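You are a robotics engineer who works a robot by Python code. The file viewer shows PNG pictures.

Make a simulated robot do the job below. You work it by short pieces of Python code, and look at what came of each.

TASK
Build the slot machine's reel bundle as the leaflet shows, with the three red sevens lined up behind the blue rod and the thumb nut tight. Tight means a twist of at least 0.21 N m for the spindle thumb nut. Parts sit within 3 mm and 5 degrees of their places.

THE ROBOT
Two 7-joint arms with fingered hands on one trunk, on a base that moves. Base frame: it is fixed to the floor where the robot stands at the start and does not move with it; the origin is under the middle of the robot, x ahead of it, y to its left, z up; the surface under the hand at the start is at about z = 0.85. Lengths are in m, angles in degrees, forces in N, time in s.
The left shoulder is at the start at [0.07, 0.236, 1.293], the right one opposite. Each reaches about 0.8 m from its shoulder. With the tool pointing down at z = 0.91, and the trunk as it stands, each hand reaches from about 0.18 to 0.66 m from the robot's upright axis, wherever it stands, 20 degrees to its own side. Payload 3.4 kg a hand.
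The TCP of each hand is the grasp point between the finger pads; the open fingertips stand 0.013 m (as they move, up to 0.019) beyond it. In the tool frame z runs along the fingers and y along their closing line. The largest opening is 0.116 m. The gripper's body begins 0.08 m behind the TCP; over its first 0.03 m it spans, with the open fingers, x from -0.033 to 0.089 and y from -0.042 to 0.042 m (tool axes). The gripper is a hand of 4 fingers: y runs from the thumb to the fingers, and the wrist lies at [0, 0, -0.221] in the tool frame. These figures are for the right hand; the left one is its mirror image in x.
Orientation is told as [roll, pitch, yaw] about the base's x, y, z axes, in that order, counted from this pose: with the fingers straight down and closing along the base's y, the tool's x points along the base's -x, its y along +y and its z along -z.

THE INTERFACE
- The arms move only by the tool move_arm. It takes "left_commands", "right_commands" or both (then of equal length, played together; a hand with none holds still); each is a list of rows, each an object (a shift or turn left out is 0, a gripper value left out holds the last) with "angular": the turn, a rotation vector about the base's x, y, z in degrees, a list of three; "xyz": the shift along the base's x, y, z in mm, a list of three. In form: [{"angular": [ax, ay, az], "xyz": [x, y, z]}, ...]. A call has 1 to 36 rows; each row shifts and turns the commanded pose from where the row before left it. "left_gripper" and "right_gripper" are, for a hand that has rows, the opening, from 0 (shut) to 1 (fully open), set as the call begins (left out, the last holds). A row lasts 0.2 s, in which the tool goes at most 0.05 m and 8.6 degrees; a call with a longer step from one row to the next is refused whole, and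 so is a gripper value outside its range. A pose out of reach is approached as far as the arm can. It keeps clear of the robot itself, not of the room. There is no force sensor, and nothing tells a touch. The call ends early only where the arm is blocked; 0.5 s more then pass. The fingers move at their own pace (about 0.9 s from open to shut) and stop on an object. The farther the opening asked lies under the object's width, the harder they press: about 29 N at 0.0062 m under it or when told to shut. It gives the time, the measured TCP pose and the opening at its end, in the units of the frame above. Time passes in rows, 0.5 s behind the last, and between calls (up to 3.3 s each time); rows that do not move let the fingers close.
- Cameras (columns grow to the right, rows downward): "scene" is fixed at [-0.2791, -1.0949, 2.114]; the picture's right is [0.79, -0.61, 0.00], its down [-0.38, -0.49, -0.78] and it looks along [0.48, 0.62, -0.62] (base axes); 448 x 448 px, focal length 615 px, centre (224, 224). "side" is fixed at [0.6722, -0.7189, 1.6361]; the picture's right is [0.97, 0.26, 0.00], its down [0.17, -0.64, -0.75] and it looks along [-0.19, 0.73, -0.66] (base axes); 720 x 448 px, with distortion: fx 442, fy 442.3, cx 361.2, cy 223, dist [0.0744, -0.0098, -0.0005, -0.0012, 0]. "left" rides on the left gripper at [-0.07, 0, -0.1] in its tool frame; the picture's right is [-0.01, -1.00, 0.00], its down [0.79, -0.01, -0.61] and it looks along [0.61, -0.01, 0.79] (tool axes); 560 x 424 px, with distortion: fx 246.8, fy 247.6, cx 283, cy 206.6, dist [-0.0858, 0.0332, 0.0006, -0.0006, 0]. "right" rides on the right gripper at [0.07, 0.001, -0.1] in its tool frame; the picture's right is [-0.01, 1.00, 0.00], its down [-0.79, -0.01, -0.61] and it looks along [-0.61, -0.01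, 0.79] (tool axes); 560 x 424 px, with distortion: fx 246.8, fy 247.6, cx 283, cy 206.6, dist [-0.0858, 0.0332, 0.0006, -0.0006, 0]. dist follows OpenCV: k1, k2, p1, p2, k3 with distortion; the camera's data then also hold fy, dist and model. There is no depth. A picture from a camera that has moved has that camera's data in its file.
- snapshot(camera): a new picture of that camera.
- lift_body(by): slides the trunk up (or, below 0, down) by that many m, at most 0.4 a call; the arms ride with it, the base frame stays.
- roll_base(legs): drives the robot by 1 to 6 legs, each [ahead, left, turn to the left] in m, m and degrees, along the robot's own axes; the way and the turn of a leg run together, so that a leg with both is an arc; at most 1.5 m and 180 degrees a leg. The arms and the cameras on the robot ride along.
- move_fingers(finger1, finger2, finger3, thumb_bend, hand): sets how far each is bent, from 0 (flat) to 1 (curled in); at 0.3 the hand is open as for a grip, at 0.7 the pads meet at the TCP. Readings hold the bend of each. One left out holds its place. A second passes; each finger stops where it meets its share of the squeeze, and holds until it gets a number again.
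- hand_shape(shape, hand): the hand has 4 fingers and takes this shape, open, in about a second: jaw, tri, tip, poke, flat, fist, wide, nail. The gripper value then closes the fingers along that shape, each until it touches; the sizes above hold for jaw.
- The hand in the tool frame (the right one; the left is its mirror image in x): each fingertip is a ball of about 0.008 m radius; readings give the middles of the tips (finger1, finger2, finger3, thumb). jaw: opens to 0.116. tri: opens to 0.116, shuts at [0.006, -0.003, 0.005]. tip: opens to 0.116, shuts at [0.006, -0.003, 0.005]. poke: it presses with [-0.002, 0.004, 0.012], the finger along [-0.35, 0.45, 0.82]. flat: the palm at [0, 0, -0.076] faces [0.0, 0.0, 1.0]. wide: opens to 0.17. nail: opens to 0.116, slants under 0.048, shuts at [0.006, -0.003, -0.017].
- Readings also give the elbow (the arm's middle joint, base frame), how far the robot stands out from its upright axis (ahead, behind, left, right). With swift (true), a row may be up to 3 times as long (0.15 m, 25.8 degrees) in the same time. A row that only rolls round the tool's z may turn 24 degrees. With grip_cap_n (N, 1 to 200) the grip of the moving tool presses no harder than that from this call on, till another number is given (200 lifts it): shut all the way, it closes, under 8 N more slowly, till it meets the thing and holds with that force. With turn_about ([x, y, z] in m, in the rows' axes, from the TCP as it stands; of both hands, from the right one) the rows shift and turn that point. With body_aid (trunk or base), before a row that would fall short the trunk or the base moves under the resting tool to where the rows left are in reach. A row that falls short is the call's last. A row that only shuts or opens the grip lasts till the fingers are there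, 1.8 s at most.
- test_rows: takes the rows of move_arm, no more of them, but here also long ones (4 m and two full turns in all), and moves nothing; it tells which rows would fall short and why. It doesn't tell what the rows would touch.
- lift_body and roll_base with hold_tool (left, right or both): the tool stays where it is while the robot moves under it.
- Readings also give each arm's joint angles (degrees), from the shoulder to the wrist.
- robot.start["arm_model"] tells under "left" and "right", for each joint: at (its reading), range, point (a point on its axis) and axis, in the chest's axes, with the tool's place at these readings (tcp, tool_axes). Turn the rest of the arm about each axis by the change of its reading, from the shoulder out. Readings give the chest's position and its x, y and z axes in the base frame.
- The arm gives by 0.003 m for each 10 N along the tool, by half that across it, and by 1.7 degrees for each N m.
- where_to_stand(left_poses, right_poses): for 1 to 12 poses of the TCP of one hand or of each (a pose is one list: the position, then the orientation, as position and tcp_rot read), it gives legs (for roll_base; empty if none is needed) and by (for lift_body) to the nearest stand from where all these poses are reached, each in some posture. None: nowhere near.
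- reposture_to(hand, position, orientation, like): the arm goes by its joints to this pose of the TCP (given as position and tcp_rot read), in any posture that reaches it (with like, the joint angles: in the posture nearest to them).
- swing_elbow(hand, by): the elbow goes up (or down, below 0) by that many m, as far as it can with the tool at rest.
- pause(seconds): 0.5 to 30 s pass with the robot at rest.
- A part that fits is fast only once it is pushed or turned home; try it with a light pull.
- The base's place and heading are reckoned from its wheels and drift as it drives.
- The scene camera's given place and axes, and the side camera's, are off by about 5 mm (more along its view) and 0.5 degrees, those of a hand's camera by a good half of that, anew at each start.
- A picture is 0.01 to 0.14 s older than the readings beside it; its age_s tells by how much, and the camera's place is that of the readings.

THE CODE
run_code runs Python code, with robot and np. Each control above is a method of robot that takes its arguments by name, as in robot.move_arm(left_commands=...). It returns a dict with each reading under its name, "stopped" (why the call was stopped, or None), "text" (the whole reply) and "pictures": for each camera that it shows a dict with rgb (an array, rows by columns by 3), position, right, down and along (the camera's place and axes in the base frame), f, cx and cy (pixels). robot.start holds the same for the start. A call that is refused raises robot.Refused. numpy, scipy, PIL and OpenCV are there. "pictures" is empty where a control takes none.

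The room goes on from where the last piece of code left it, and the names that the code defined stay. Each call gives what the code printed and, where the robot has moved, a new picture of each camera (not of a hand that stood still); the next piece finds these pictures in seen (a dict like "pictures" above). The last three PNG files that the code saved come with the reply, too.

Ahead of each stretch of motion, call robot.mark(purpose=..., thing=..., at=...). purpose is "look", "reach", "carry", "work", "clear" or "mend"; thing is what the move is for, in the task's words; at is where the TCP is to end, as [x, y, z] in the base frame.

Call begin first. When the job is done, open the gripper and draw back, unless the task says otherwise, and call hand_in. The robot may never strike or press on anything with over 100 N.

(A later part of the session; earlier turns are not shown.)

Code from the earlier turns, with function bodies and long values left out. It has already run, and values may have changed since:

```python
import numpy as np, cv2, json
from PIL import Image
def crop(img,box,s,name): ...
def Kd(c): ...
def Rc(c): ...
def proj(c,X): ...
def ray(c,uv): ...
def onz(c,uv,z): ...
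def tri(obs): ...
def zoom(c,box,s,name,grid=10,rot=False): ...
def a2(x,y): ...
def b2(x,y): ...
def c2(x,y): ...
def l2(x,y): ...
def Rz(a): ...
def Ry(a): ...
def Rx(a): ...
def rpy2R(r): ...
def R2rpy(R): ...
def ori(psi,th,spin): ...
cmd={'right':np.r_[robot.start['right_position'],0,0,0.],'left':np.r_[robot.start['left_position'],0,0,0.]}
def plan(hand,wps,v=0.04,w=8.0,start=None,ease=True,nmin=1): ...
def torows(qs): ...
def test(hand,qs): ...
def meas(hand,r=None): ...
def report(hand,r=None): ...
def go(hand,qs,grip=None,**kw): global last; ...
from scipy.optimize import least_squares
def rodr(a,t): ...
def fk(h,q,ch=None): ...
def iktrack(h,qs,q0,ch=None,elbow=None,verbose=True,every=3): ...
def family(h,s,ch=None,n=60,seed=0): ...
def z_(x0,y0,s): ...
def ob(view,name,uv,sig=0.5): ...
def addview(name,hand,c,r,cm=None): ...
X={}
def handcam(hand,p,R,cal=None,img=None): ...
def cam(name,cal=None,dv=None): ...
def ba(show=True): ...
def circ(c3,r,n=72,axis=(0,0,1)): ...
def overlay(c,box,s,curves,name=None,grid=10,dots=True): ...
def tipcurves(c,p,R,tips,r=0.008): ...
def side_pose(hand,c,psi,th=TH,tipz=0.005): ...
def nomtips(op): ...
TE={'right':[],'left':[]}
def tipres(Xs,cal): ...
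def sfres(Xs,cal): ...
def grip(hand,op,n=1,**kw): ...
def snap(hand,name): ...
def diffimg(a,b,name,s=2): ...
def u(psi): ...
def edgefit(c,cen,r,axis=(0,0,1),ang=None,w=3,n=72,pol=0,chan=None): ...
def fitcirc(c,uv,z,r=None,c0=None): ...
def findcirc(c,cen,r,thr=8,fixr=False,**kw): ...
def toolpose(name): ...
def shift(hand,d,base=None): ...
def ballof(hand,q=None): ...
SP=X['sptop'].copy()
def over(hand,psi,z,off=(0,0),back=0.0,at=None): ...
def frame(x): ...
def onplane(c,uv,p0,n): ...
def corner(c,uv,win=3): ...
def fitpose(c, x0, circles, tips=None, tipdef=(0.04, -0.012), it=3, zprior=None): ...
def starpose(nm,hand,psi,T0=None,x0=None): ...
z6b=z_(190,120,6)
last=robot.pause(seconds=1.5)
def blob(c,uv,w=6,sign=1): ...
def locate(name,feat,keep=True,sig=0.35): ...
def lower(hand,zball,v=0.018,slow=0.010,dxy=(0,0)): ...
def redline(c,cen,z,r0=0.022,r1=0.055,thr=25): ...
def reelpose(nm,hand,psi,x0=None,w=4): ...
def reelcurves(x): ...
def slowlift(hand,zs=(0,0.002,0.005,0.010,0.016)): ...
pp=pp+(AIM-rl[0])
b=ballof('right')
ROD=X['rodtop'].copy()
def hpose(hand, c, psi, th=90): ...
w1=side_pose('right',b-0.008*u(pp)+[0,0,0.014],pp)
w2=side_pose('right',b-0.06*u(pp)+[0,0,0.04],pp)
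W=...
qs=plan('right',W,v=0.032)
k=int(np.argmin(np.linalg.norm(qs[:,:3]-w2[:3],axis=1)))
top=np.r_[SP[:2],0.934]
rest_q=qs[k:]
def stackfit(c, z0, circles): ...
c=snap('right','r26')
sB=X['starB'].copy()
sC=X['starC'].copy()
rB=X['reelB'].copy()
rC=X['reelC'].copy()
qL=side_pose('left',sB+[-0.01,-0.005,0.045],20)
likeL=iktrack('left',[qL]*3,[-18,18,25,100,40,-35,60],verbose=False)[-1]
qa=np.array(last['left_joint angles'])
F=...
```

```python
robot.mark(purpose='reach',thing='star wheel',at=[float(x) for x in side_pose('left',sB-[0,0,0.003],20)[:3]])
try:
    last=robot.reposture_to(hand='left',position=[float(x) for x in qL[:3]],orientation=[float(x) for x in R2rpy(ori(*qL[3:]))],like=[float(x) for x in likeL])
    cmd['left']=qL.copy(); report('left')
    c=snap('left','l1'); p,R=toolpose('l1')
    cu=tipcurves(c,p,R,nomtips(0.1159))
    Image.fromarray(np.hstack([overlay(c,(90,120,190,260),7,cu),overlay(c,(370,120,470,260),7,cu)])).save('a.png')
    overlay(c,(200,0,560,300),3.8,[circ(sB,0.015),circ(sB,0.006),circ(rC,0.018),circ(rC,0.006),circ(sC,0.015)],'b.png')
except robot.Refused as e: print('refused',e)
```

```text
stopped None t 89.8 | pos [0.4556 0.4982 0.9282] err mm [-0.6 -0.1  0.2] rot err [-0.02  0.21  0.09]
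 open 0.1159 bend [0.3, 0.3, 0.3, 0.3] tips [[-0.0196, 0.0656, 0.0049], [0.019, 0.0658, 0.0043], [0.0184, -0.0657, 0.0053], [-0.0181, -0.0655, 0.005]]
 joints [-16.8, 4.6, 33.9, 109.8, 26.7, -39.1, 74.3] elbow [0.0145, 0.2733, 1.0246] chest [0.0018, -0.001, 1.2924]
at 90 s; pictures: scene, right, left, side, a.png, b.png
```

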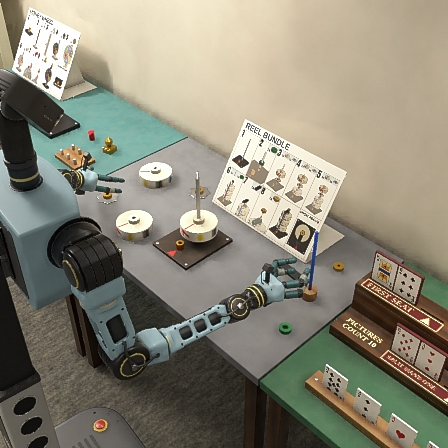

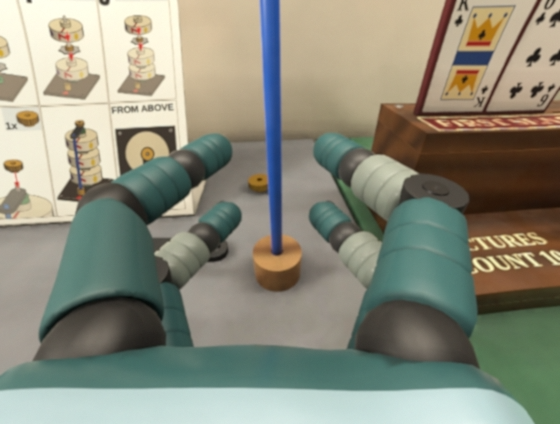

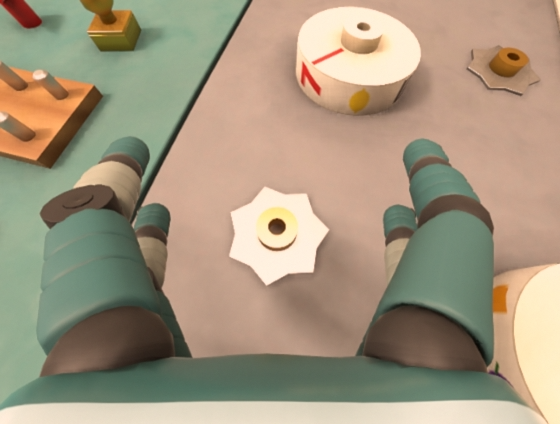

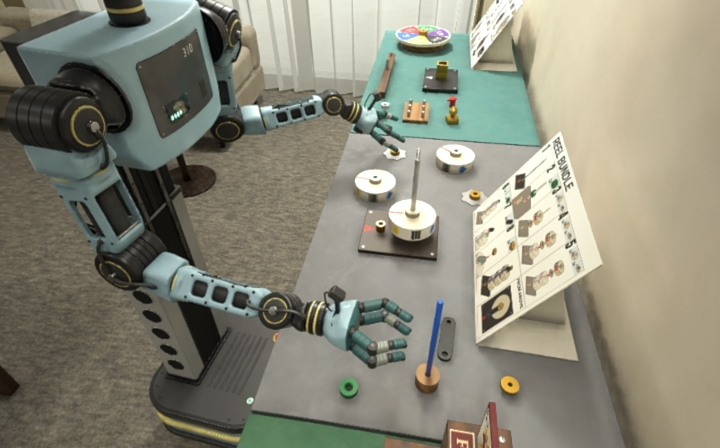

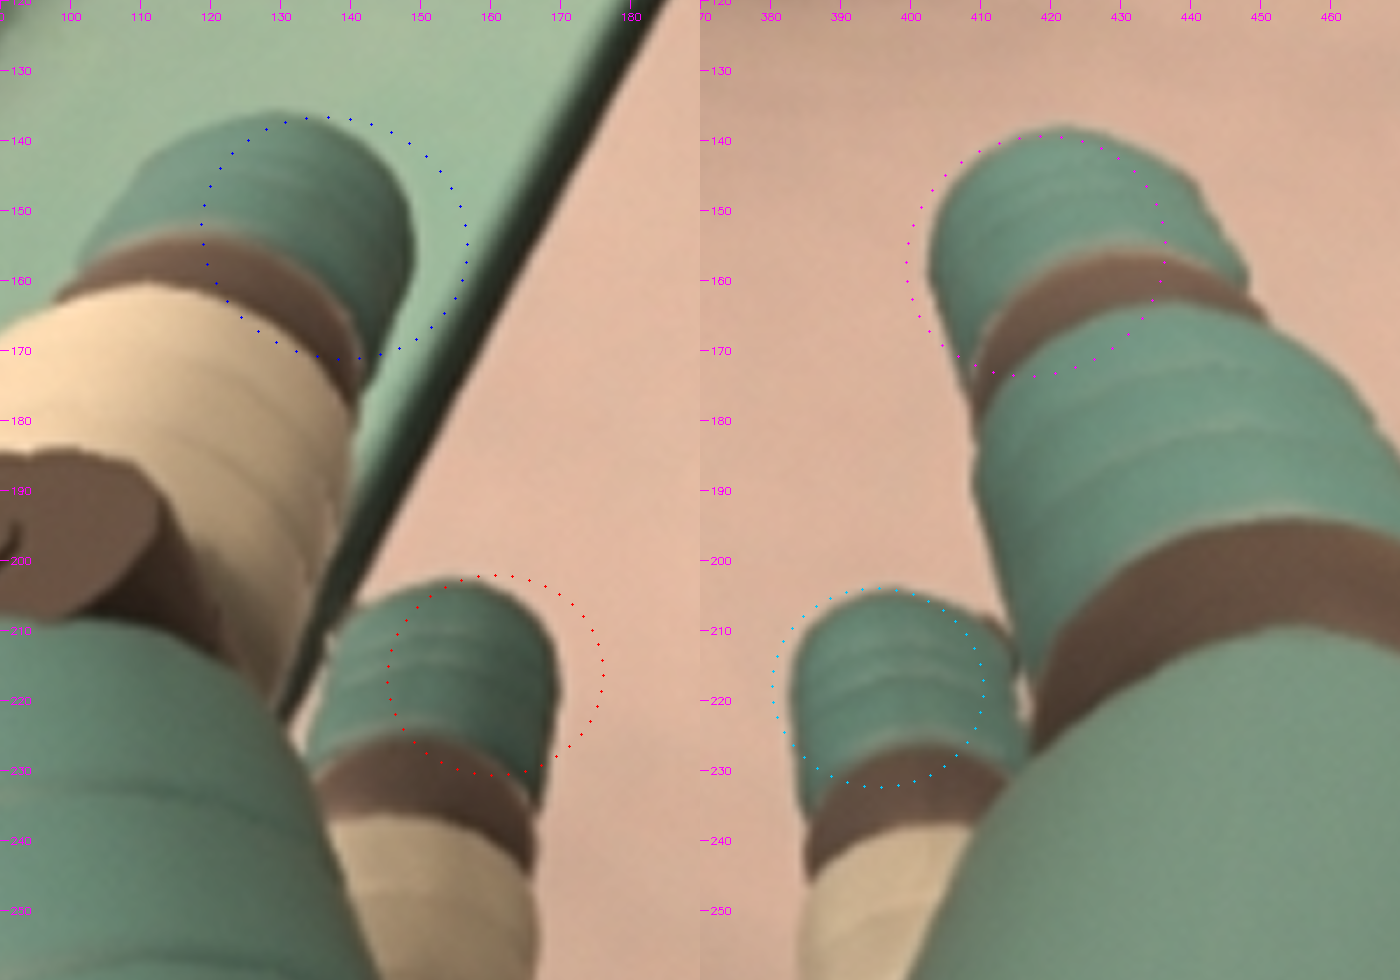

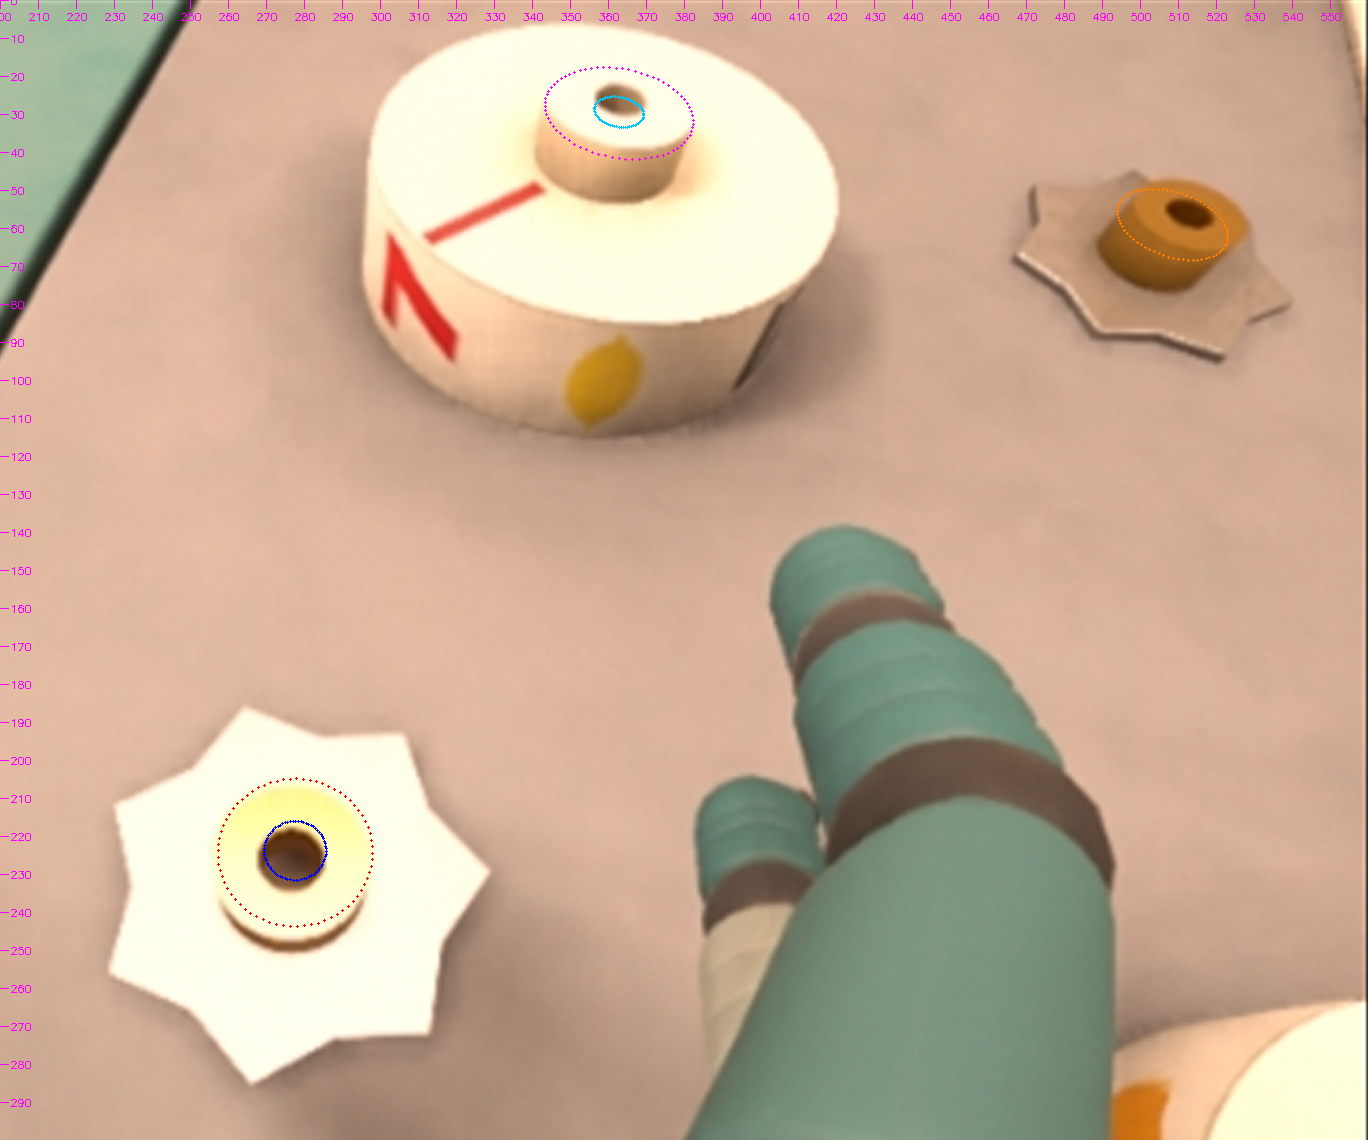

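```python
for t,es in [((-0.019,0.066,0.005),[(149.2,154),(130,136)]),((0.019,0.066,0.005),[(170,217),(155,202.5)]),((-0.019,-0.066,0.005),[(402.5,157),(422,138)]),((0.019,-0.066,0.005),[(382.8,218),(397,204)])]:
    for e_ in es: TE['left'].append((np.array(t),e_))
z38=z_(200,0,3.8)
for k,uv in [('starB',z38(291,859)),('reelC',z38(620,100)),('starC',z38(1189,213))]: ob('l1',k,uv,0.4)
c=cam('r25'); ob('r25','reelC',blob(c,proj(c,X['reelC'])[0],5,-1),0.5); ob('r25','reelB',blob(c,proj(c,X['reelB'])[0],7,-1),0.5)
c=cam('r23'); ob('r23','reelC',blob(c,proj(c,X['reelC'])[0],4,-1),0.6); ob('r23','s2',blob(c,proj(c,X['s2'])[0],5),0.5)
ba()
```

```text
S [ 1.1 -0.3 -5.7] [ 0.03  0.07 -0.23]
C [ 2.2  0.2 -2.2] [ 0.32 -0.22 -0.02]
right [-5.2  4.   3.7] [-0.13 -0.08  0.17]
left [ 4.  -2.5  4.4] [-0.1  -0.11 -0.16]
l0 [0.4 0.  0.3] [-0.03 -0.07  0.03]
l1 [ 0.   0.1 -0.4] [0.02 0.04 0.01]
r0 [0.  0.2 0.5] [ 0.03  0.02 -0.06]
r1 [-0.3  0.5 -0.2] [0.02 0.   0.13]
r10 [0.4 0.4 0.2] [-0.04 -0.05  0.  ]
r15 [-0.2  0.   0.1] [0.   0.03 0.02]
r2 [ 0.3 -0.1  0. ] [-0.01 -0.   -0.06]
r23 [ 0.  -0.3 -0. ] [-0.03 -0.    0.01]
r25 [-0.9 -0.7 -0.1] [ 0.01  0.03 -0.02]
r4 [-0.3 -0.1 -0.3] [ 0.05 -0.04 -0.05]
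r5 [ 0.1 -0.4 -0.1] [-0. -0.  0.]
r6 [-0.1  0.2  0.1] [-0.  0. -0.]
r7 [0.1 0.2 0.2] [ 0.01 -0.    0.  ]
greenA [ 0.4444 -0.0688  0.8596] [0.5 0.5 1. ] S(-0.2,0.2) r0(0.4,0.2) C(0.1,0.2) l0(0.3,-0.1) r1(0.1,0.2) r2(-0.1,-0.0)
greenB [ 0.5401 -0.3181  0.8596] [0.8 0.8 1.1] S(0.2,-0.1) r0(-0.0,-0.1) C(0.0,0.2)
linkA [ 0.7031 -0.1233  0.857 ] [0.9 0.7 1. ] S(0.1,0.2) r0(-0.1,-0.1) C(-0.3,0.1) r1(-0.1,-0.1)
linkB [ 0.7035 -0.2017  0.8569] [0.9 0.7 1. ] S(-0.2,0.2) r0(-0.2,0.0) C(-0.2,-0.2) r1(-0.1,-0.1)
nut [ 0.8256 -0.2392  0.8645] [1.1 0.8 1.1] S(-0.1,0.2) r0(-0.0,-0.1) C(-0.1,0.0) r1(-0.1,-0.2)
reelA [ 0.5033 -0.1984  0.8988] [0.7 0.8 0.8] S(0.2,0.0) r0(0.1,-0.2) C(0.2,0.0)
reelB [0.4435 0.293  0.8988] [0.6 0.9 0.9] S(-0.1,0.0) C(0.1,0.1) l0(-0.1,-0.2) r25(-0.0,0.1)
reelC [0.652  0.4901 0.8988] [1.  0.9 0.7] S(-0.1,-0.1) C(-0.1,0.1) l1(0.0,0.1) r25(0.0,-0.2) r23(0.0,-0.1)
rodfoot [ 0.6777 -0.2675  0.8781] [0.9 0.7 1. ] S(-0.1,-0.2) r0(-0.1,0.7) C(-0.2,0.0) r1(0.0,0.2)
rodtop [ 0.6778 -0.2667  1.0864] [1.  0.8 1.2] S(0.2,-0.1) r0(-0.1,0.1) C(-0.3,0.3)
s1 [0.4719 0.0469 0.8611] [0.4 0.5 0.7] S(-0.1,-0.0) r0(0.2,0.1) C(0.2,0.1) r1(0.2,-0.1) r2(0.1,0.1) r25(-0.2,0.0)
s2 [0.4588 0.1828 0.861 ] [0.4 0.6 0.7] S(0.2,0.0) r0(0.0,0.1) C(0.3,-0.2) r1(-0.0,-0.0) l0(-0.8,0.6) r2(0.0,-0.0) r4(-0.1,-0.0) r15(-0.1,0.2) r23(0.1,0.1)
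s3 [0.6287 0.1994 0.861 ] [0.7 0.8 0.8] S(0.0,-0.2) r0(0.1,-0.0) r1(0.1,0.1) r7(-0.0,-0.1) r10(0.1,0.1)
s4 [0.6418 0.0641 0.8612] [0.7 0.6 0.7] S(-0.1,-0.0) C(-0.1,-0.1) r1(-0.3,0.0) r2(0.2,0.1) r10(0.1,-0.1)
socket [0.5003 0.1183 0.8825] [0.4 0.5 0.7] S(0.0,0.1) r0(0.2,0.1) C(0.1,0.1) r1(-0.1,0.1) r2(-0.1,0.0) r4(-0.0,-0.2) r15(0.0,-0.2) r25(0.2,0.2)
spfoot [0.5781 0.126  0.861 ] [0.5 0.5 0.8] S(0.1,-0.1) r0(-0.4,-0.2) C(-0.2,-0.1) r1(-0.0,0.0) r2(-0.0,-0.0)
spshoulder [0.5781 0.1261 1.0837] [0.5 0.5 1.1] S(0.1,-0.1) C(0.1,-0.1) r6(-0.0,0.1) r10(0.1,-0.0)
sptop [0.5781 0.1259 1.1105] [0.5 0.5 1.1] S(-0.0,0.4) C(0.2,-0.9) r4(0.0,0.2) r5(0.0,0.0) r6(-0.0,-0.1) r10(-0.1,-0.1)
starA_old [ 0.5551 -0.039   0.8644] [0.6 0.5 0.8] S(-0.1,-0.0) r0(-0.0,-0.1) C(0.0,0.1) r1(-0.1,-0.0) r2(0.1,-0.1)
starB [0.4606 0.501  0.8644] [0.8 0.8 0.9] S(0.0,-0.2) C(-0.1,0.5) l1(0.0,-0.0)
starC [0.7264 0.3306 0.8645] [0.9 0.9 0.8] S(-0.0,-0.1) r0(-0.0,-0.2) r4(0.1,-0.1) r25(0.0,0.0) l1(-0.0,0.0)
at 90 s; pictures: none, as the robot has not moved
```

```python
def levelfit(nm,cen,tips=None,rim=None,psi=0):
    c=cam(nm); cen,r,e,uv=findcirc(c,cen,0.0062,w=4)
    if tips is not None:
        T=corner(c,tips); f=lambda x:np.linalg.norm(onz(c,T,cen[2]-x[0])[:,:2]-cen[:2],axis=1)-x[1]; x0=[0.012,0.04]
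    else:
        T,stg=edgefit(c,cen-[0,0,0.0125],0.058,ang=psi+np.r_[-22:23:3,150:211:3],w=5); f=lambda x:np.linalg.norm(onz(c,T,cen[2]-x[0])[:,:2]-cen[:2],axis=1)-x[1]; x0=[0.012,0.058]
    s=least_squares(f,x0,x_scale=1e-3); print(nm,cen,round(r,5),'dz,R',s.x,np.abs(s.fun).max()); return cen
levelfit('r8',[0.6127,-0.1063,0.8645],[z6b(*t) for t in [(388,360),(694,375),(823,936),(490,1082),(187,900)]])
TB=[z38(*t) for t in [(245,707),(404,734),(490,872),(430,1034),(251,1085),(109,972),(115,804)]]
sB=levelfit('l1',X['starB'],TB)
levelfit('r19',[0.5031,-0.1967,0.8988],psi=98.7)
SP=X['sptop'].copy()
p,R=toolpose('l1'); ball=p+R@[0.019,0,0.005]; d=sB-[0,0,0.0038]-ball; print(d)
w1=shift('left',[d[0],d[1],d[2]+0.016]); w2=shift('left',d)
go('left',np.r_[plan('left',[w1],v=0.011),plan('left',[w2],v=0.006,start=w1,ease=False)[1:]],grip=0.048/0.116)
c=snap('left','l2'); p,R=toolpose('l2'); ball=p+R@[0.019,0,0.005]
cen,r,e,uv=findcirc(c,sB,0.0062,w=5); print(cen,r,Rz(-20)@(cen-ball)*1000)
overlay(c,(190,120,370,310),6,[circ(cen,0.015),circ(cen,0.0062),circ(cen-[0,0,0.0127],0.040)],'a.png');
```

```text
r8 [ 0.6126 -0.1063  0.8645] 0.00609 dz,R [0.0133 0.0401] 0.00011841310802575972
l1 [0.4605 0.5011 0.8644] 0.00612 dz,R [0.0132 0.0401] 0.0001945380694343274
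r19 [ 0.5031 -0.1968  0.8988] 0.00615 dz,R [0.0139 0.0584] 0.0001916902553750488
[ 0.0093  0.0043 -0.0476]
stopped None t 91.8 | pos [0.4655 0.5016 0.8812] err mm [ 0.  -1.   0.8] rot err [-0.02  0.21  0.09]
 open 0.0479 bend [0.53, 0.53, 0.53, 0.54] tips [[-0.0187, 0.0323, 0.0044], [0.0191, 0.0321, 0.0044], [0.0185, -0.032, 0.0046], [-0.0192, -0.0326, 0.0053]]
 joints [-14.9, 5.9, 31.5, 99.0, 29.2, -30.7, 70.7] elbow [0.0275, 0.2788, 1.0243] chest [0.0019, -0.001, 1.2924]
[0.461  0.5005 0.8644] 0.006156363233219262 [0.4441 0.3841 2.597 ]
at 92 s; pictures: scene, left, side, a.png
```

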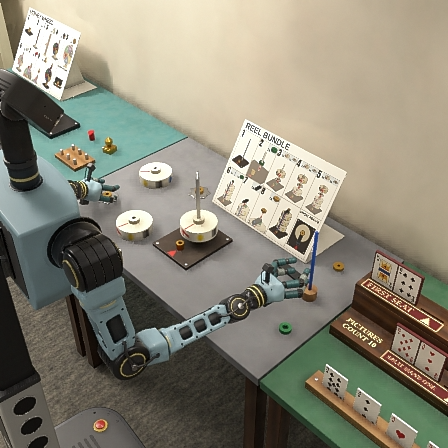

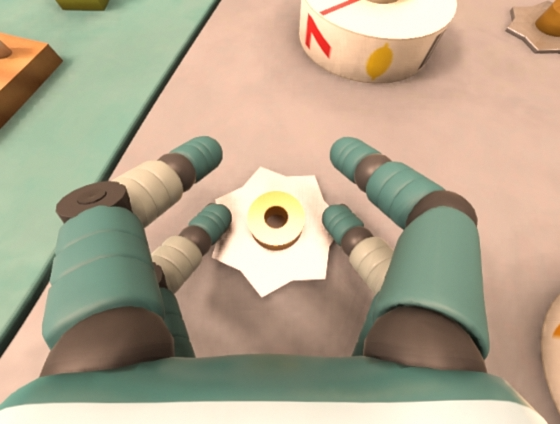

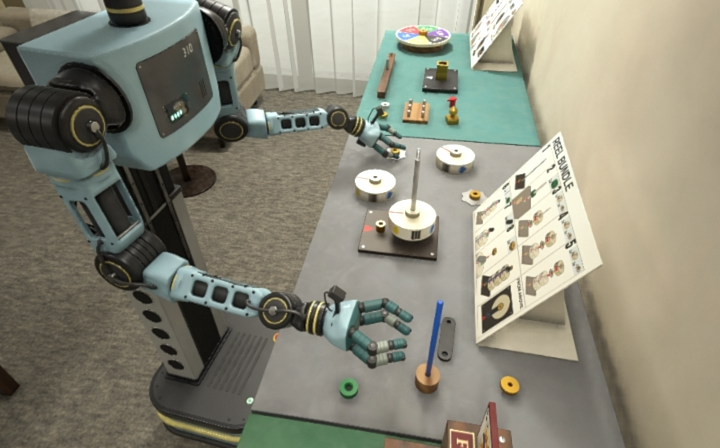

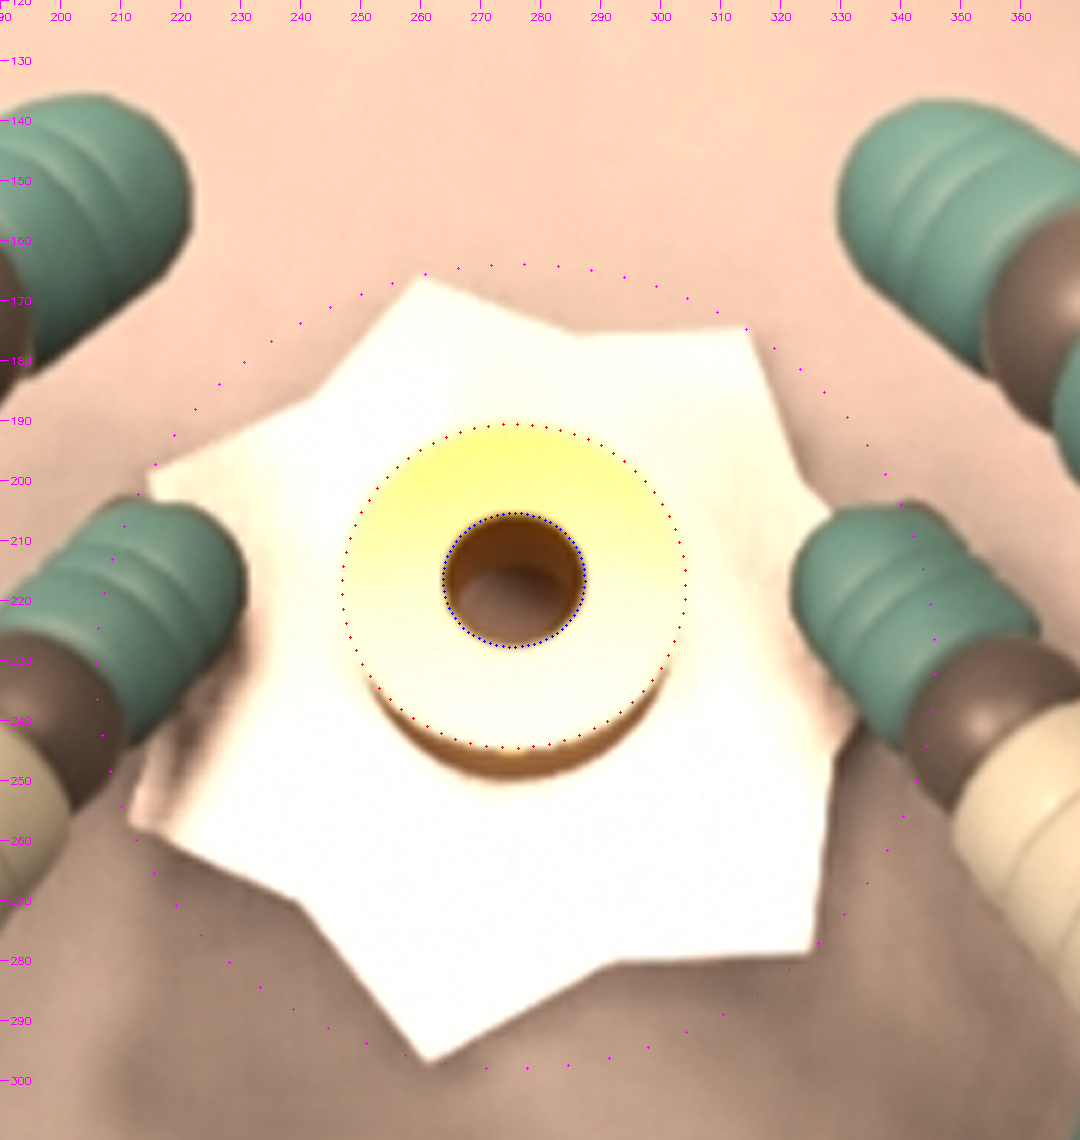

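```python
def bo(hand): return [-0.019 if hand=='right' else 0.019,0,0.005]
def starpose(nm,hand,psi,T0=None,x0=None):
    c=cam(nm); p,R=toolpose(nm); ball=p+R@bo(hand)
    T=corner(c,T0) if T0 is not None else None
    x,e,E=fitpose(c,np.r_[ball+[0,0,0.003],0,0] if x0 is None else x0,[(0.00615,0,None,3,0.0002),(0.0151,0,psi+np.r_[-50:51:5,130:231:5],2,0.0002)],T,tipdef=(0.0401,-0.0132))
    print(nm,'off mm (fwd,left,up)',np.round(Rz(-psi)@(x[:3]-ball)*1000,2),'tilt (roll,pitch)',np.round(Rz(-psi)[:2,:2]@x[3:5],2),'radii',x[5:7],round(e,2))
    return x,T,ball
def reelpose(nm,hand,psi,x0=None,w=4):
    c=cam(nm); p,R=toolpose(nm); ball=p+R@bo(hand)
    x,e,E=fitpose(c,np.r_[ball+[0,0,0.004],0,0] if x0 is None else x0,[(0.00615,0,None,w,0.0001),(0.0584,-0.0139,psi+np.r_[-14:15:2,150:211:3],w+2,0.0001)])
    p_,R_s=frame(x); rl=redline(c,p_-0.0139*R_s[:,2],p_[2]-0.0139,r0=0.025)
    print(nm,'off mm (fwd,left,up)',np.round(Rz(-psi)@(x[:3]-ball)*1000,2),'tilt (roll,pitch)',np.round(Rz(-psi)[:2,:2]@x[3:5],2),'radii',x[5:7],round(e,2),'line',rl,'at',x[:3])
    return x,ball,rl
def reelcurves(x):
    p_,R_s=frame(x); a=R_s[:,2]
    return [circ(p_,0.018,axis=a),circ(p_,0.0062,axis=a),circ(p_-0.0139*a,0.018,axis=a),circ(p_-0.0139*a,0.0584,axis=a)]
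def starcurves(x):
    p_,R_s=frame(x); a=R_s[:,2]
    return [circ(p_,0.015,axis=a),circ(p_,0.0062,axis=a),circ(p_-0.0132*a,0.0401,axis=a)]
q=shift('left',[0.0002,0.0004,-0.0013])
go('left',np.array([cmd['left'],q,q,q,q,q]),grip=0.020/0.116)
slowlift('left')
TB=[z6b(*t) for t in [(420,275),(747,327),(813,953),(429,1063),(128,823),(146,470)]]
c=snap('left','l3'); x,T,ball=starpose('l3','left',20,TB)
overlay(c,(190,120,370,310),6,starcurves(x),'a.png');
```

```text
stopped None t 93.4 | pos [0.4643 0.5015 0.8808] err mm [-1.4 -1.5  1.7] rot err [0.03 0.22 0.17]
 open 0.0201 bend [0.63, 0.61, 0.61, 0.63] tips [[-0.0188, 0.0184, 0.0047], [0.0193, 0.0211, 0.0066], [0.0184, -0.0206, 0.0055], [-0.0195, -0.0183, 0.005]]
 joints [-14.8, 6.0, 31.5, 98.8, 29.2, -30.7, 70.7] elbow [0.0283, 0.2803, 1.0251] chest [0.0002, 0.0004, 1.2928]
stopped None t 94.9 | pos [0.4651 0.5026 0.8944] err mm [-0.6 -0.4 -0.7] rot err [-0.02  0.21  0.09]
 open 0.0203 bend [0.63, 0.62, 0.61, 0.63] tips [[-0.0188, 0.0184, 0.0047], [0.0195, 0.0196, 0.0052], [0.0188, -0.0213, 0.006], [-0.0195, -0.0183, 0.005]]
 joints [-14.7, 5.6, 32.4, 101.7, 28.3, -33.5, 71.6] elbow [0.0231, 0.2766, 1.0275] chest [0.0019, 0.0005, 1.2933]
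l3 off mm (fwd,left,up) [-0.52 -0.47  3.55] tilt (roll,pitch) [ 0.48 -0.41] radii [0.0062 0.0151] 0.3
at 95 s; pictures: scene, left, side, a.png
```

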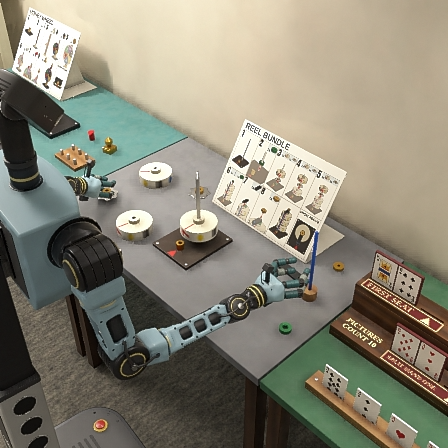

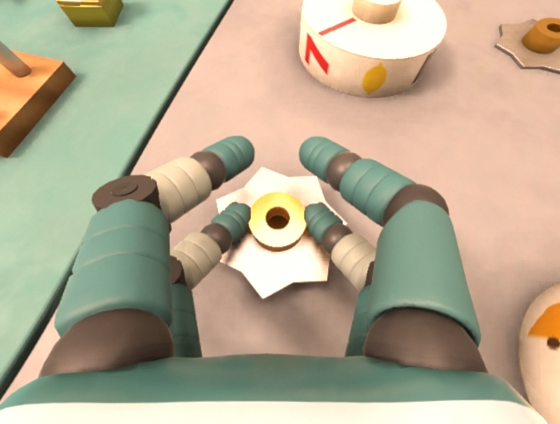

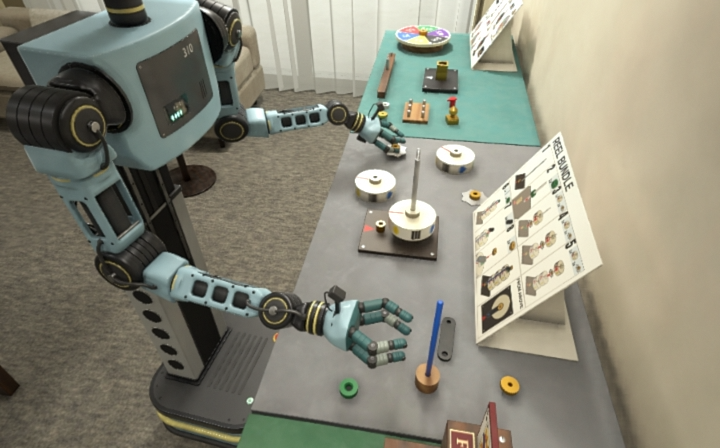

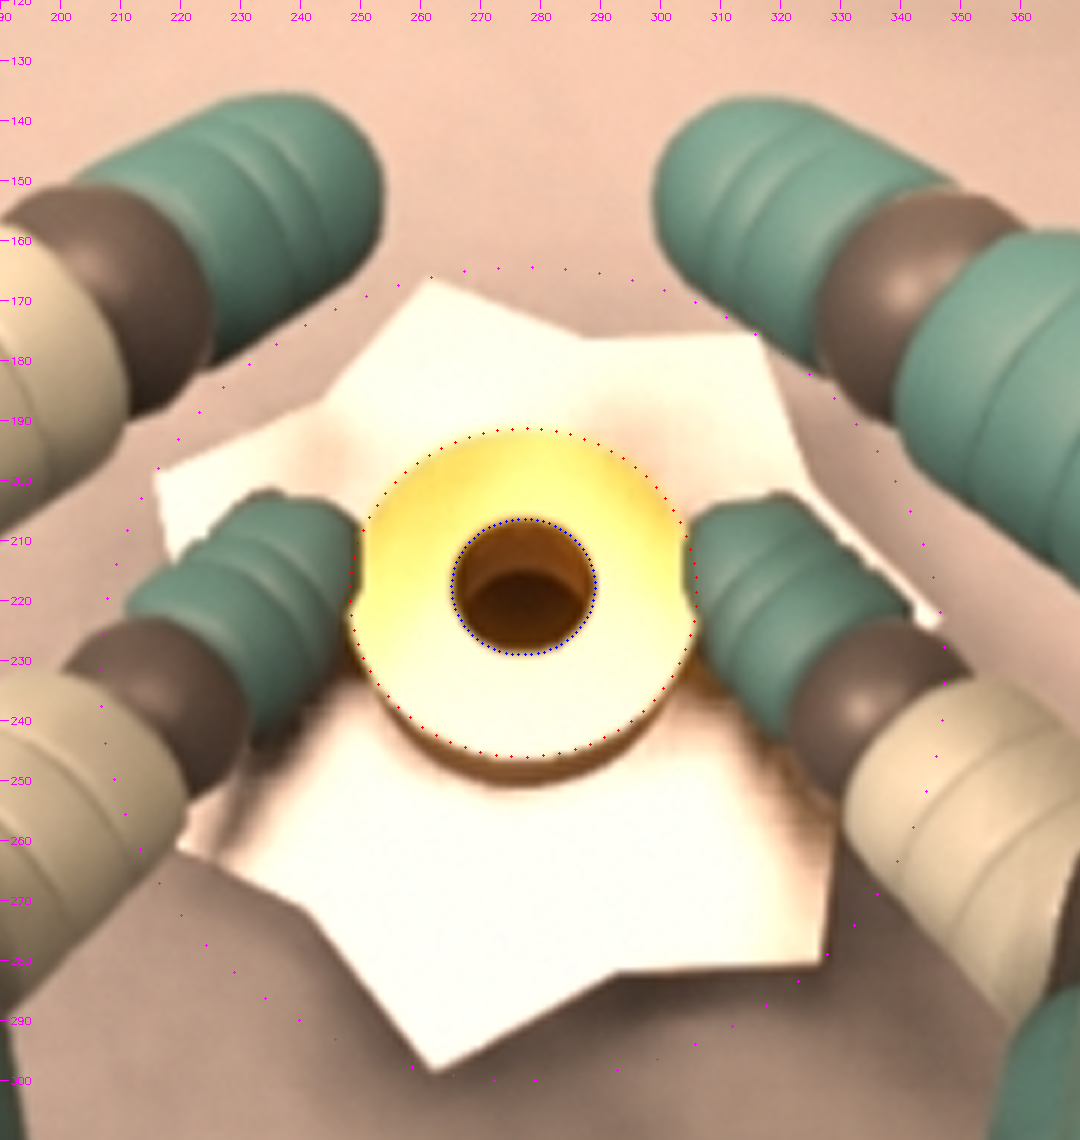

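```python
PL=-13; b=ballof('left'); off=(-0.0004,-0.0004)
W=[side_pose('left',b+[0.002,-0.006,0.04],19),side_pose('left',[0.50,0.33,1.06],4),over('left',PL+2,1.135,off,at=SP+[-0.02,0.055,0]),over('left',PL,1.135,off,at=SP+[-0.004,0.012,0]),over('left',PL,1.1295,off)]
qs=plan('left',W,v=0.025)
for q in qs: 
    bb=ballof('left',q); print(np.round([np.linalg.norm(bb[:2]-SP[:2]),bb[2]],3),end=' ')
r=test('left',np.r_[qs,plan('left',[over('left',PL,0.95)],start=W[-1])[1:]])
if 'short' not in r['text']:
    robot.mark(purpose='carry',thing='star wheel',at=[float(x) for x in over('left',PL,0.949)[:3]])
    go('left',qs)
    c=snap('left','l4'); x,T,ball=starpose('l4','left',PL,T); p_,R_s=frame(x)
    print('to the spindle',SP-(p_-0.013*R_s[:,2]))
    overlay(c,(170,120,400,350),5,starcurves(x)+[circ(SP,0.004),np.array([X[k] for k in ['s1','s2','s3','s4','socket']])],'a.png')
```

```text
[0.393 0.876] [0.392 0.888] [0.388 0.912] [0.379 0.935] [0.366 0.955] [0.349 0.972] [0.331 0.988] [0.312 1.002] [0.292 1.015] [0.272 1.028] [0.251 1.04 ] [0.231 1.053] [0.21  1.065] [0.19  1.079] [0.17  1.092] [0.149 1.104] [0.128 1.116] [0.106 1.126] [0.083 1.132] [0.059 1.135] [0.035 1.135] [0.011 1.135] [0.001 1.13 ] 28 rows: every row is in reach
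left fingertips at the last pose, as now bent (base frame): [[0.601, 0.139, 0.983], [0.582, 0.145, 0.95], [0.573, 0.105, 0.95], [0.592, 0.104, 0.983]]
stopped None t 100.6 | pos [0.5836 0.1248 1.1497] err mm [ 0.  -0.3  1.2] rot err [-0.27 -0.04  0.07]
 open 0.0202 bend [0.63, 0.62, 0.62, 0.63] tips [[-0.0188, 0.0184, 0.0047], [0.0187, 0.0185, 0.005], [0.0191, -0.0187, 0.0044], [-0.0195, -0.0183, 0.005]]
 joints [18.6, -3.8, -11.3, 121.6, 1.1, -80.4, 89.5] elbow [0.185, 0.2114, 1.0451] chest [0.0028, -0.0011, 1.2947]
Traceback (most recent call last):
  File "code28", line 30, in fitpose
    s=least_squares(res,x,x_scale=np.r_[[1e-3]*3,1,1,[1e-3]*len(circles),0.01],loss='soft_l1'); x=s.x
  File "code28", line 21, in res
    q=p+R[:,2]*ci[1]; d=np.linalg.norm(onplane(c,E[i],q,R[:,2])-q,axis=1)
                                       ~~~~~~~^^^^^^^^^^^^^^^^^
  File "code28", line 5, in onplane
    v=ray(c,uv); t=((p0-c['position'])@n)/(v@n); return c['position']+v*t[:,None]
  File "code2", line 16, in ray
    n=cv2.undistortPointsIter(uv.reshape(-1,1,2),K,d,None,None,(cv2.TERM_CRITERIA_COUNT|cv2.TERM_CRITERIA_EPS,50,1e-10)).reshape(-1,2)
      ~~~~~~~~~~~~~~~~~~~~~~~^^^^^^^^^^^^^^^^^^^^^^^^^^^^^^^^^^^^^^^^^^^^^^^^^^^^^^^^^^^^^^^^^^^^^^^^^^^^^^^^^^^^^^^^^^^
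cv2.error: OpenCV(4.12.0) /io/opencv/modules/calib3d/src/undistort.dispatch.cpp:347: error: (-215:Assertion failed) CV_IS_MAT(_src) && CV_IS_MAT(_dst) && (_src->rows == 1 || _src->cols == 1) && (_dst->rows == 1 || _dst->cols == 1) && _src->cols + _src->rows - 1 == _dst->rows + _dst->cols - 1 && (CV_MAT_TYPE(_src->type) == CV_32FC2 || CV_MAT_TYPE(_src->type) == CV_64FC2) && (CV_MAT_TYPE(_dst->type) == CV_32FC2 || CV_MAT_TYPE(_dst->type) == CV_64FC2) in function 'cvUndistortPointsInternal'
at 101 s; pictures: scene, right, left, side
```

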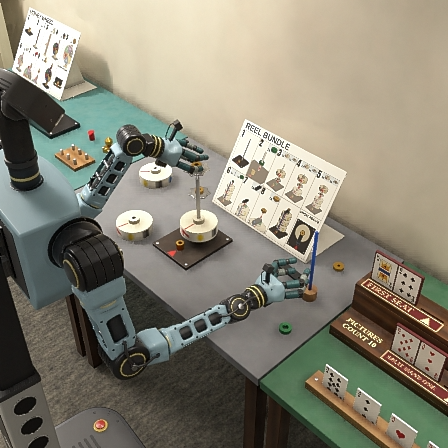

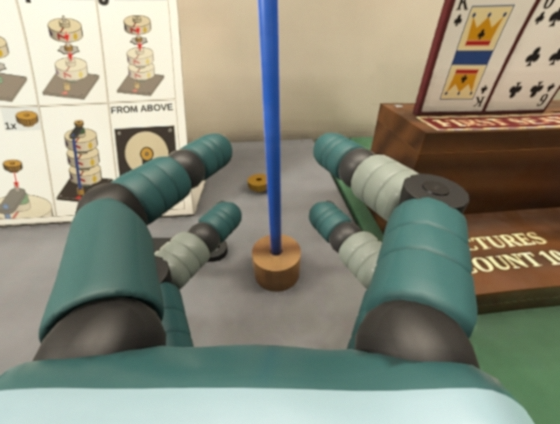

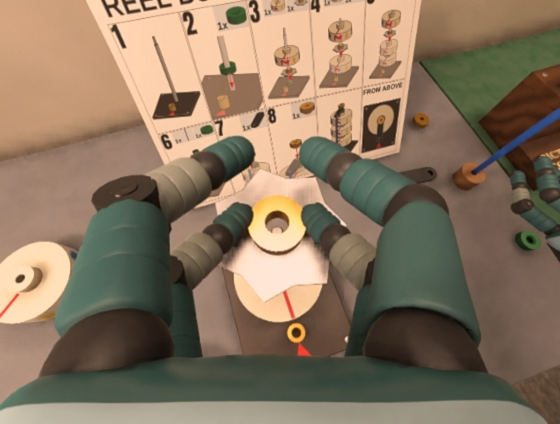

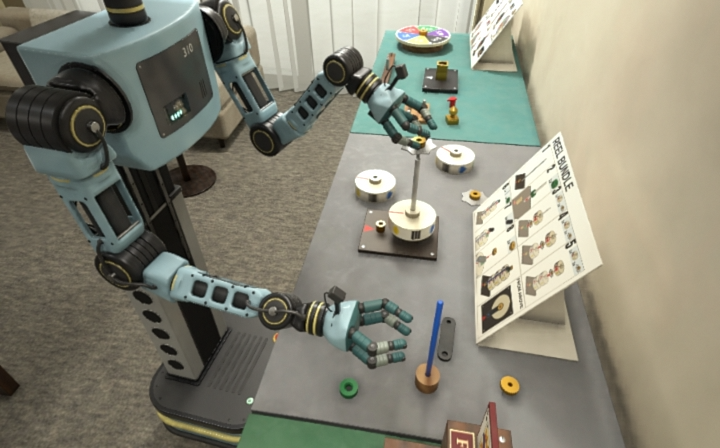

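```python
c=cam('l4')
overlay(c,(190,140,380,350),6,[circ(SP,0.004),np.array([X[k] for k in ['s1','s2','s3','s4','socket']])],'a.png');
zoom(seen['side'],(380,110,460,180),12,'b.png');
```

```text
at 101 s; pictures: a.png, b.png
```

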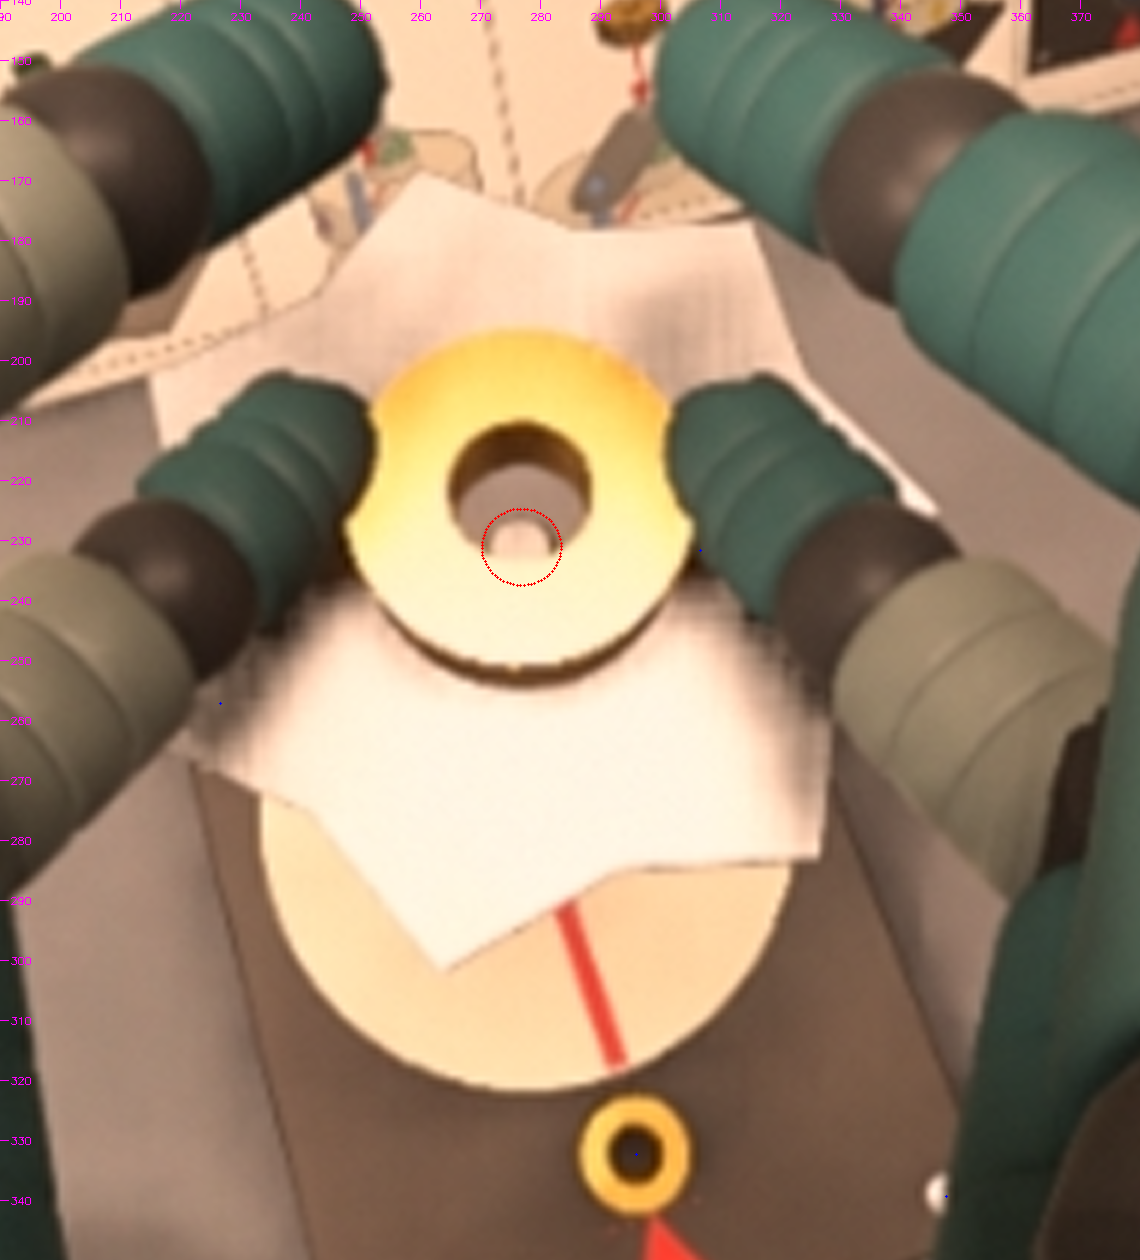

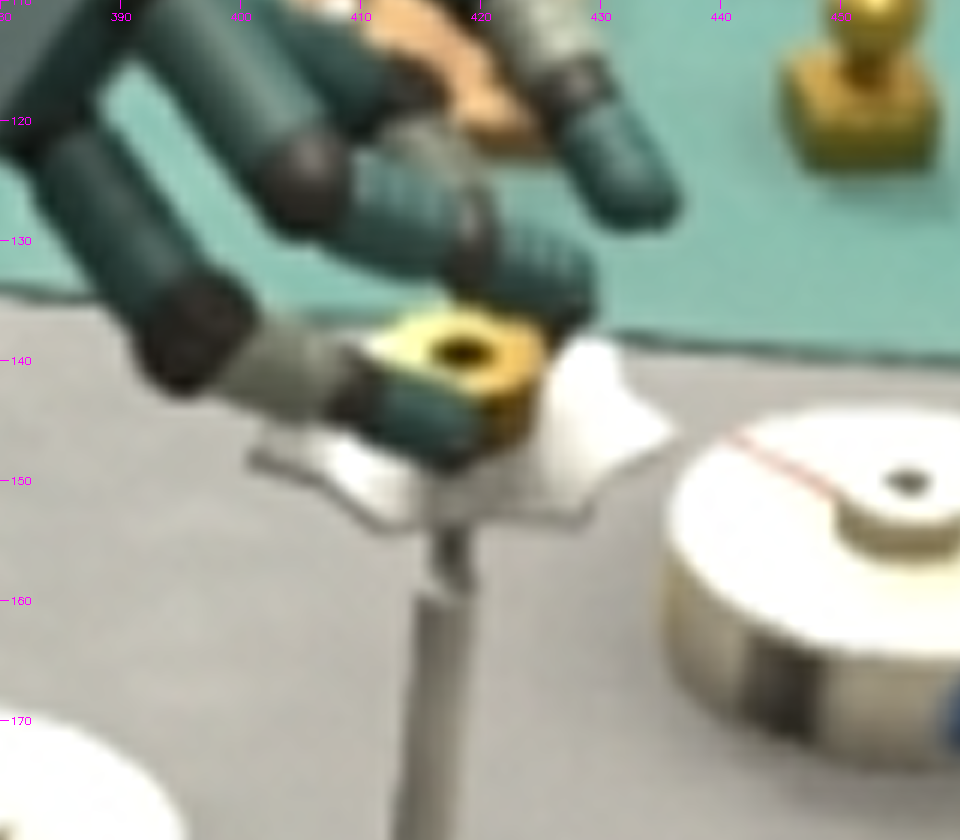

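```python
z6c=z_(190,140,6)
c=locate('l4',{'socket':z6c(636,1154),'sptop':z6c(520,548),'reelC':blob(c,proj(c,X['reelC'])[0],6,-1)})
TB=[z6c(*t) for t in [(425,172),(752,224),(820,858),(445,970),(148,374)]]
def guess(nm,hand,uv,dz=0.003):
    c=cam(nm); p,R=toolpose(nm); ball=p+R@bo(hand); return np.r_[onz(c,uv,ball[2]+dz)[0],0,0]
x,T,ball=starpose('l4','left',PL,TB,guess('l4','left',z6c(520,490))); p_,R_s=frame(x)
d=SP-(p_-0.011*R_s[:,2]); print('to the spindle',d,'ball vs cmd',ball-ballof('left'))
overlay(c,(190,140,380,350),6,starcurves(x)+[circ(SP,0.004)],'a.png');
```

```text
located l4 [ 0.2  -0.14 -0.27] [-0.04  0.02 -0.03] res [-0.1  0.1  0.  -0.1  0.1  0. ]
l4 off mm (fwd,left,up) [-2.48 -0.2   2.53] tilt (roll,pitch) [-0.07 -3.49] radii [0.0063 0.0151] 0.2
to the spindle [ 0.0009  0.     -0.0107] ball vs cmd [ 0.0004 -0.0005  0.0001]
at 101 s; pictures: a.png
```

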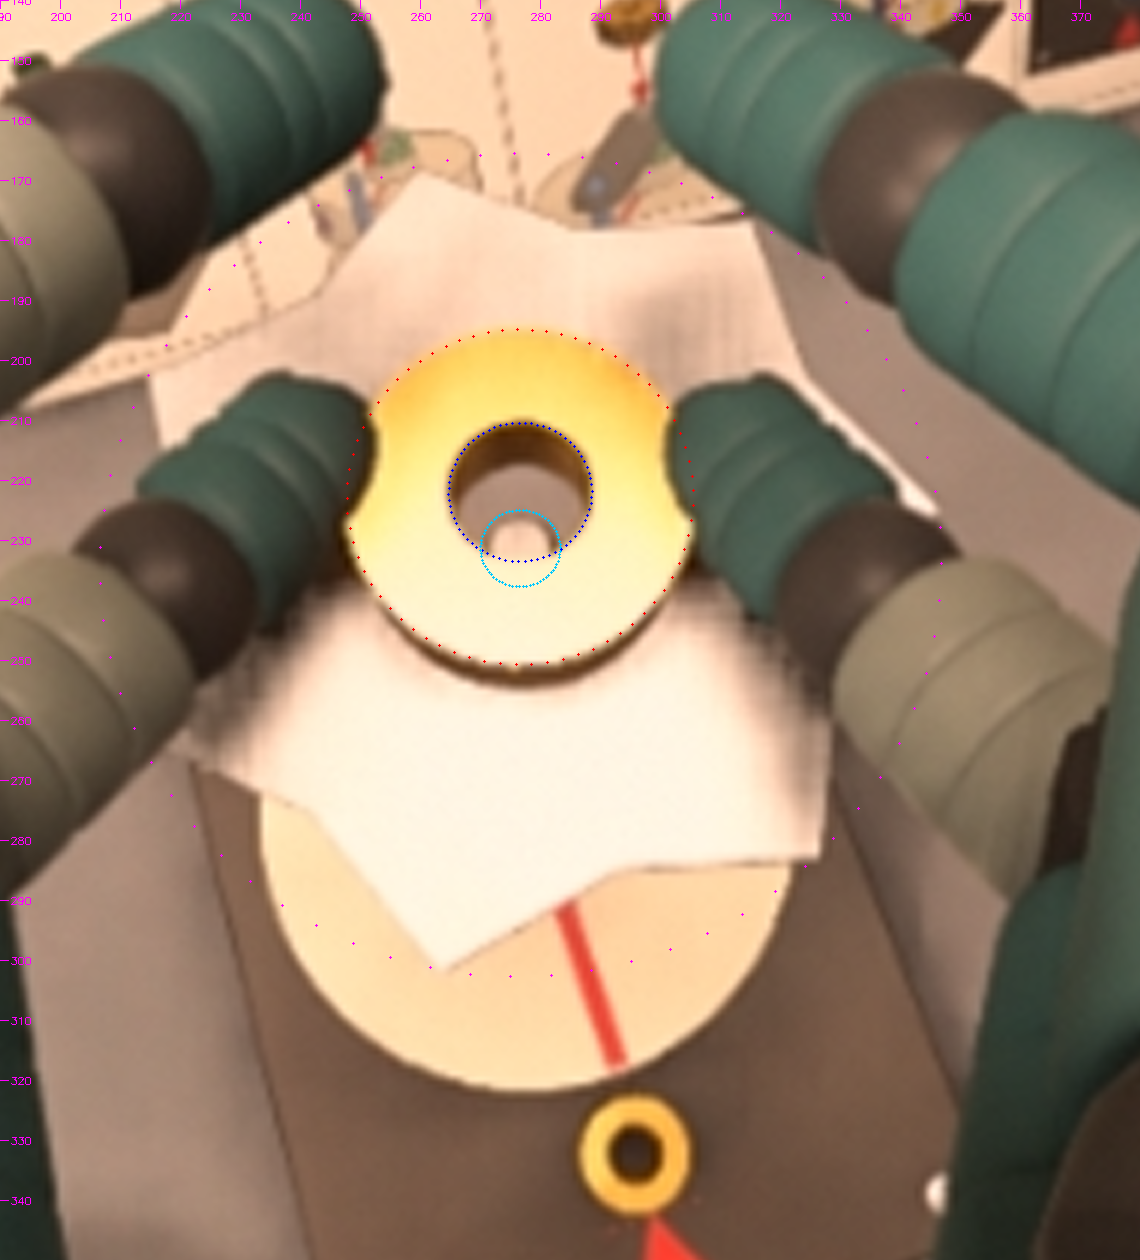

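```python
w1=shift('left',[0.0012,-0.0002,-0.006]); w2=shift('left',[0.0012,-0.0002,-0.027])
go('left',np.r_[plan('left',[w1]),plan('left',[w2],v=0.008,start=w1,ease=False)[1:]])
c=snap('left','l5'); x,T,ball=starpose('l5','left',PL,T,np.r_[x[:3]+[0.0012,0,-0.027],x[3:5]]); p_,R_s=frame(x)
d=X['spshoulder']-(p_-0.011*R_s[:,2]); print('to the shoulder',d)
overlay(c,(190,140,380,350),6,starcurves(x)+[circ(SP,0.004)],'a.png');
```

```text
stopped None t 101.9 | pos [0.5844 0.1236 1.1201] err mm [-0.4 -1.3 -1.4] rot err [-0.12 -0.08  0.23]
 open 0.0202 bend [0.63, 0.62, 0.62, 0.63] tips [[-0.0188, 0.0184, 0.0047], [0.0187, 0.0185, 0.005], [0.0191, -0.0187, 0.0044], [-0.0195, -0.0183, 0.005]]
 joints [14.6, -3.2, -11.4, 120.5, 1.0, -75.2, 89.1] elbow [0.1662, 0.215, 1.0369] chest [0.0027, -0.001, 1.2947]
l5 off mm (fwd,left,up) [-2.61 -0.13  2.66] tilt (roll,pitch) [-0.52 -3.48] radii [0.0062 0.0151] 0.38
to the shoulder [ 0.0005  0.0007 -0.0097]
at 102 s; pictures: scene, left, side, a.png
```

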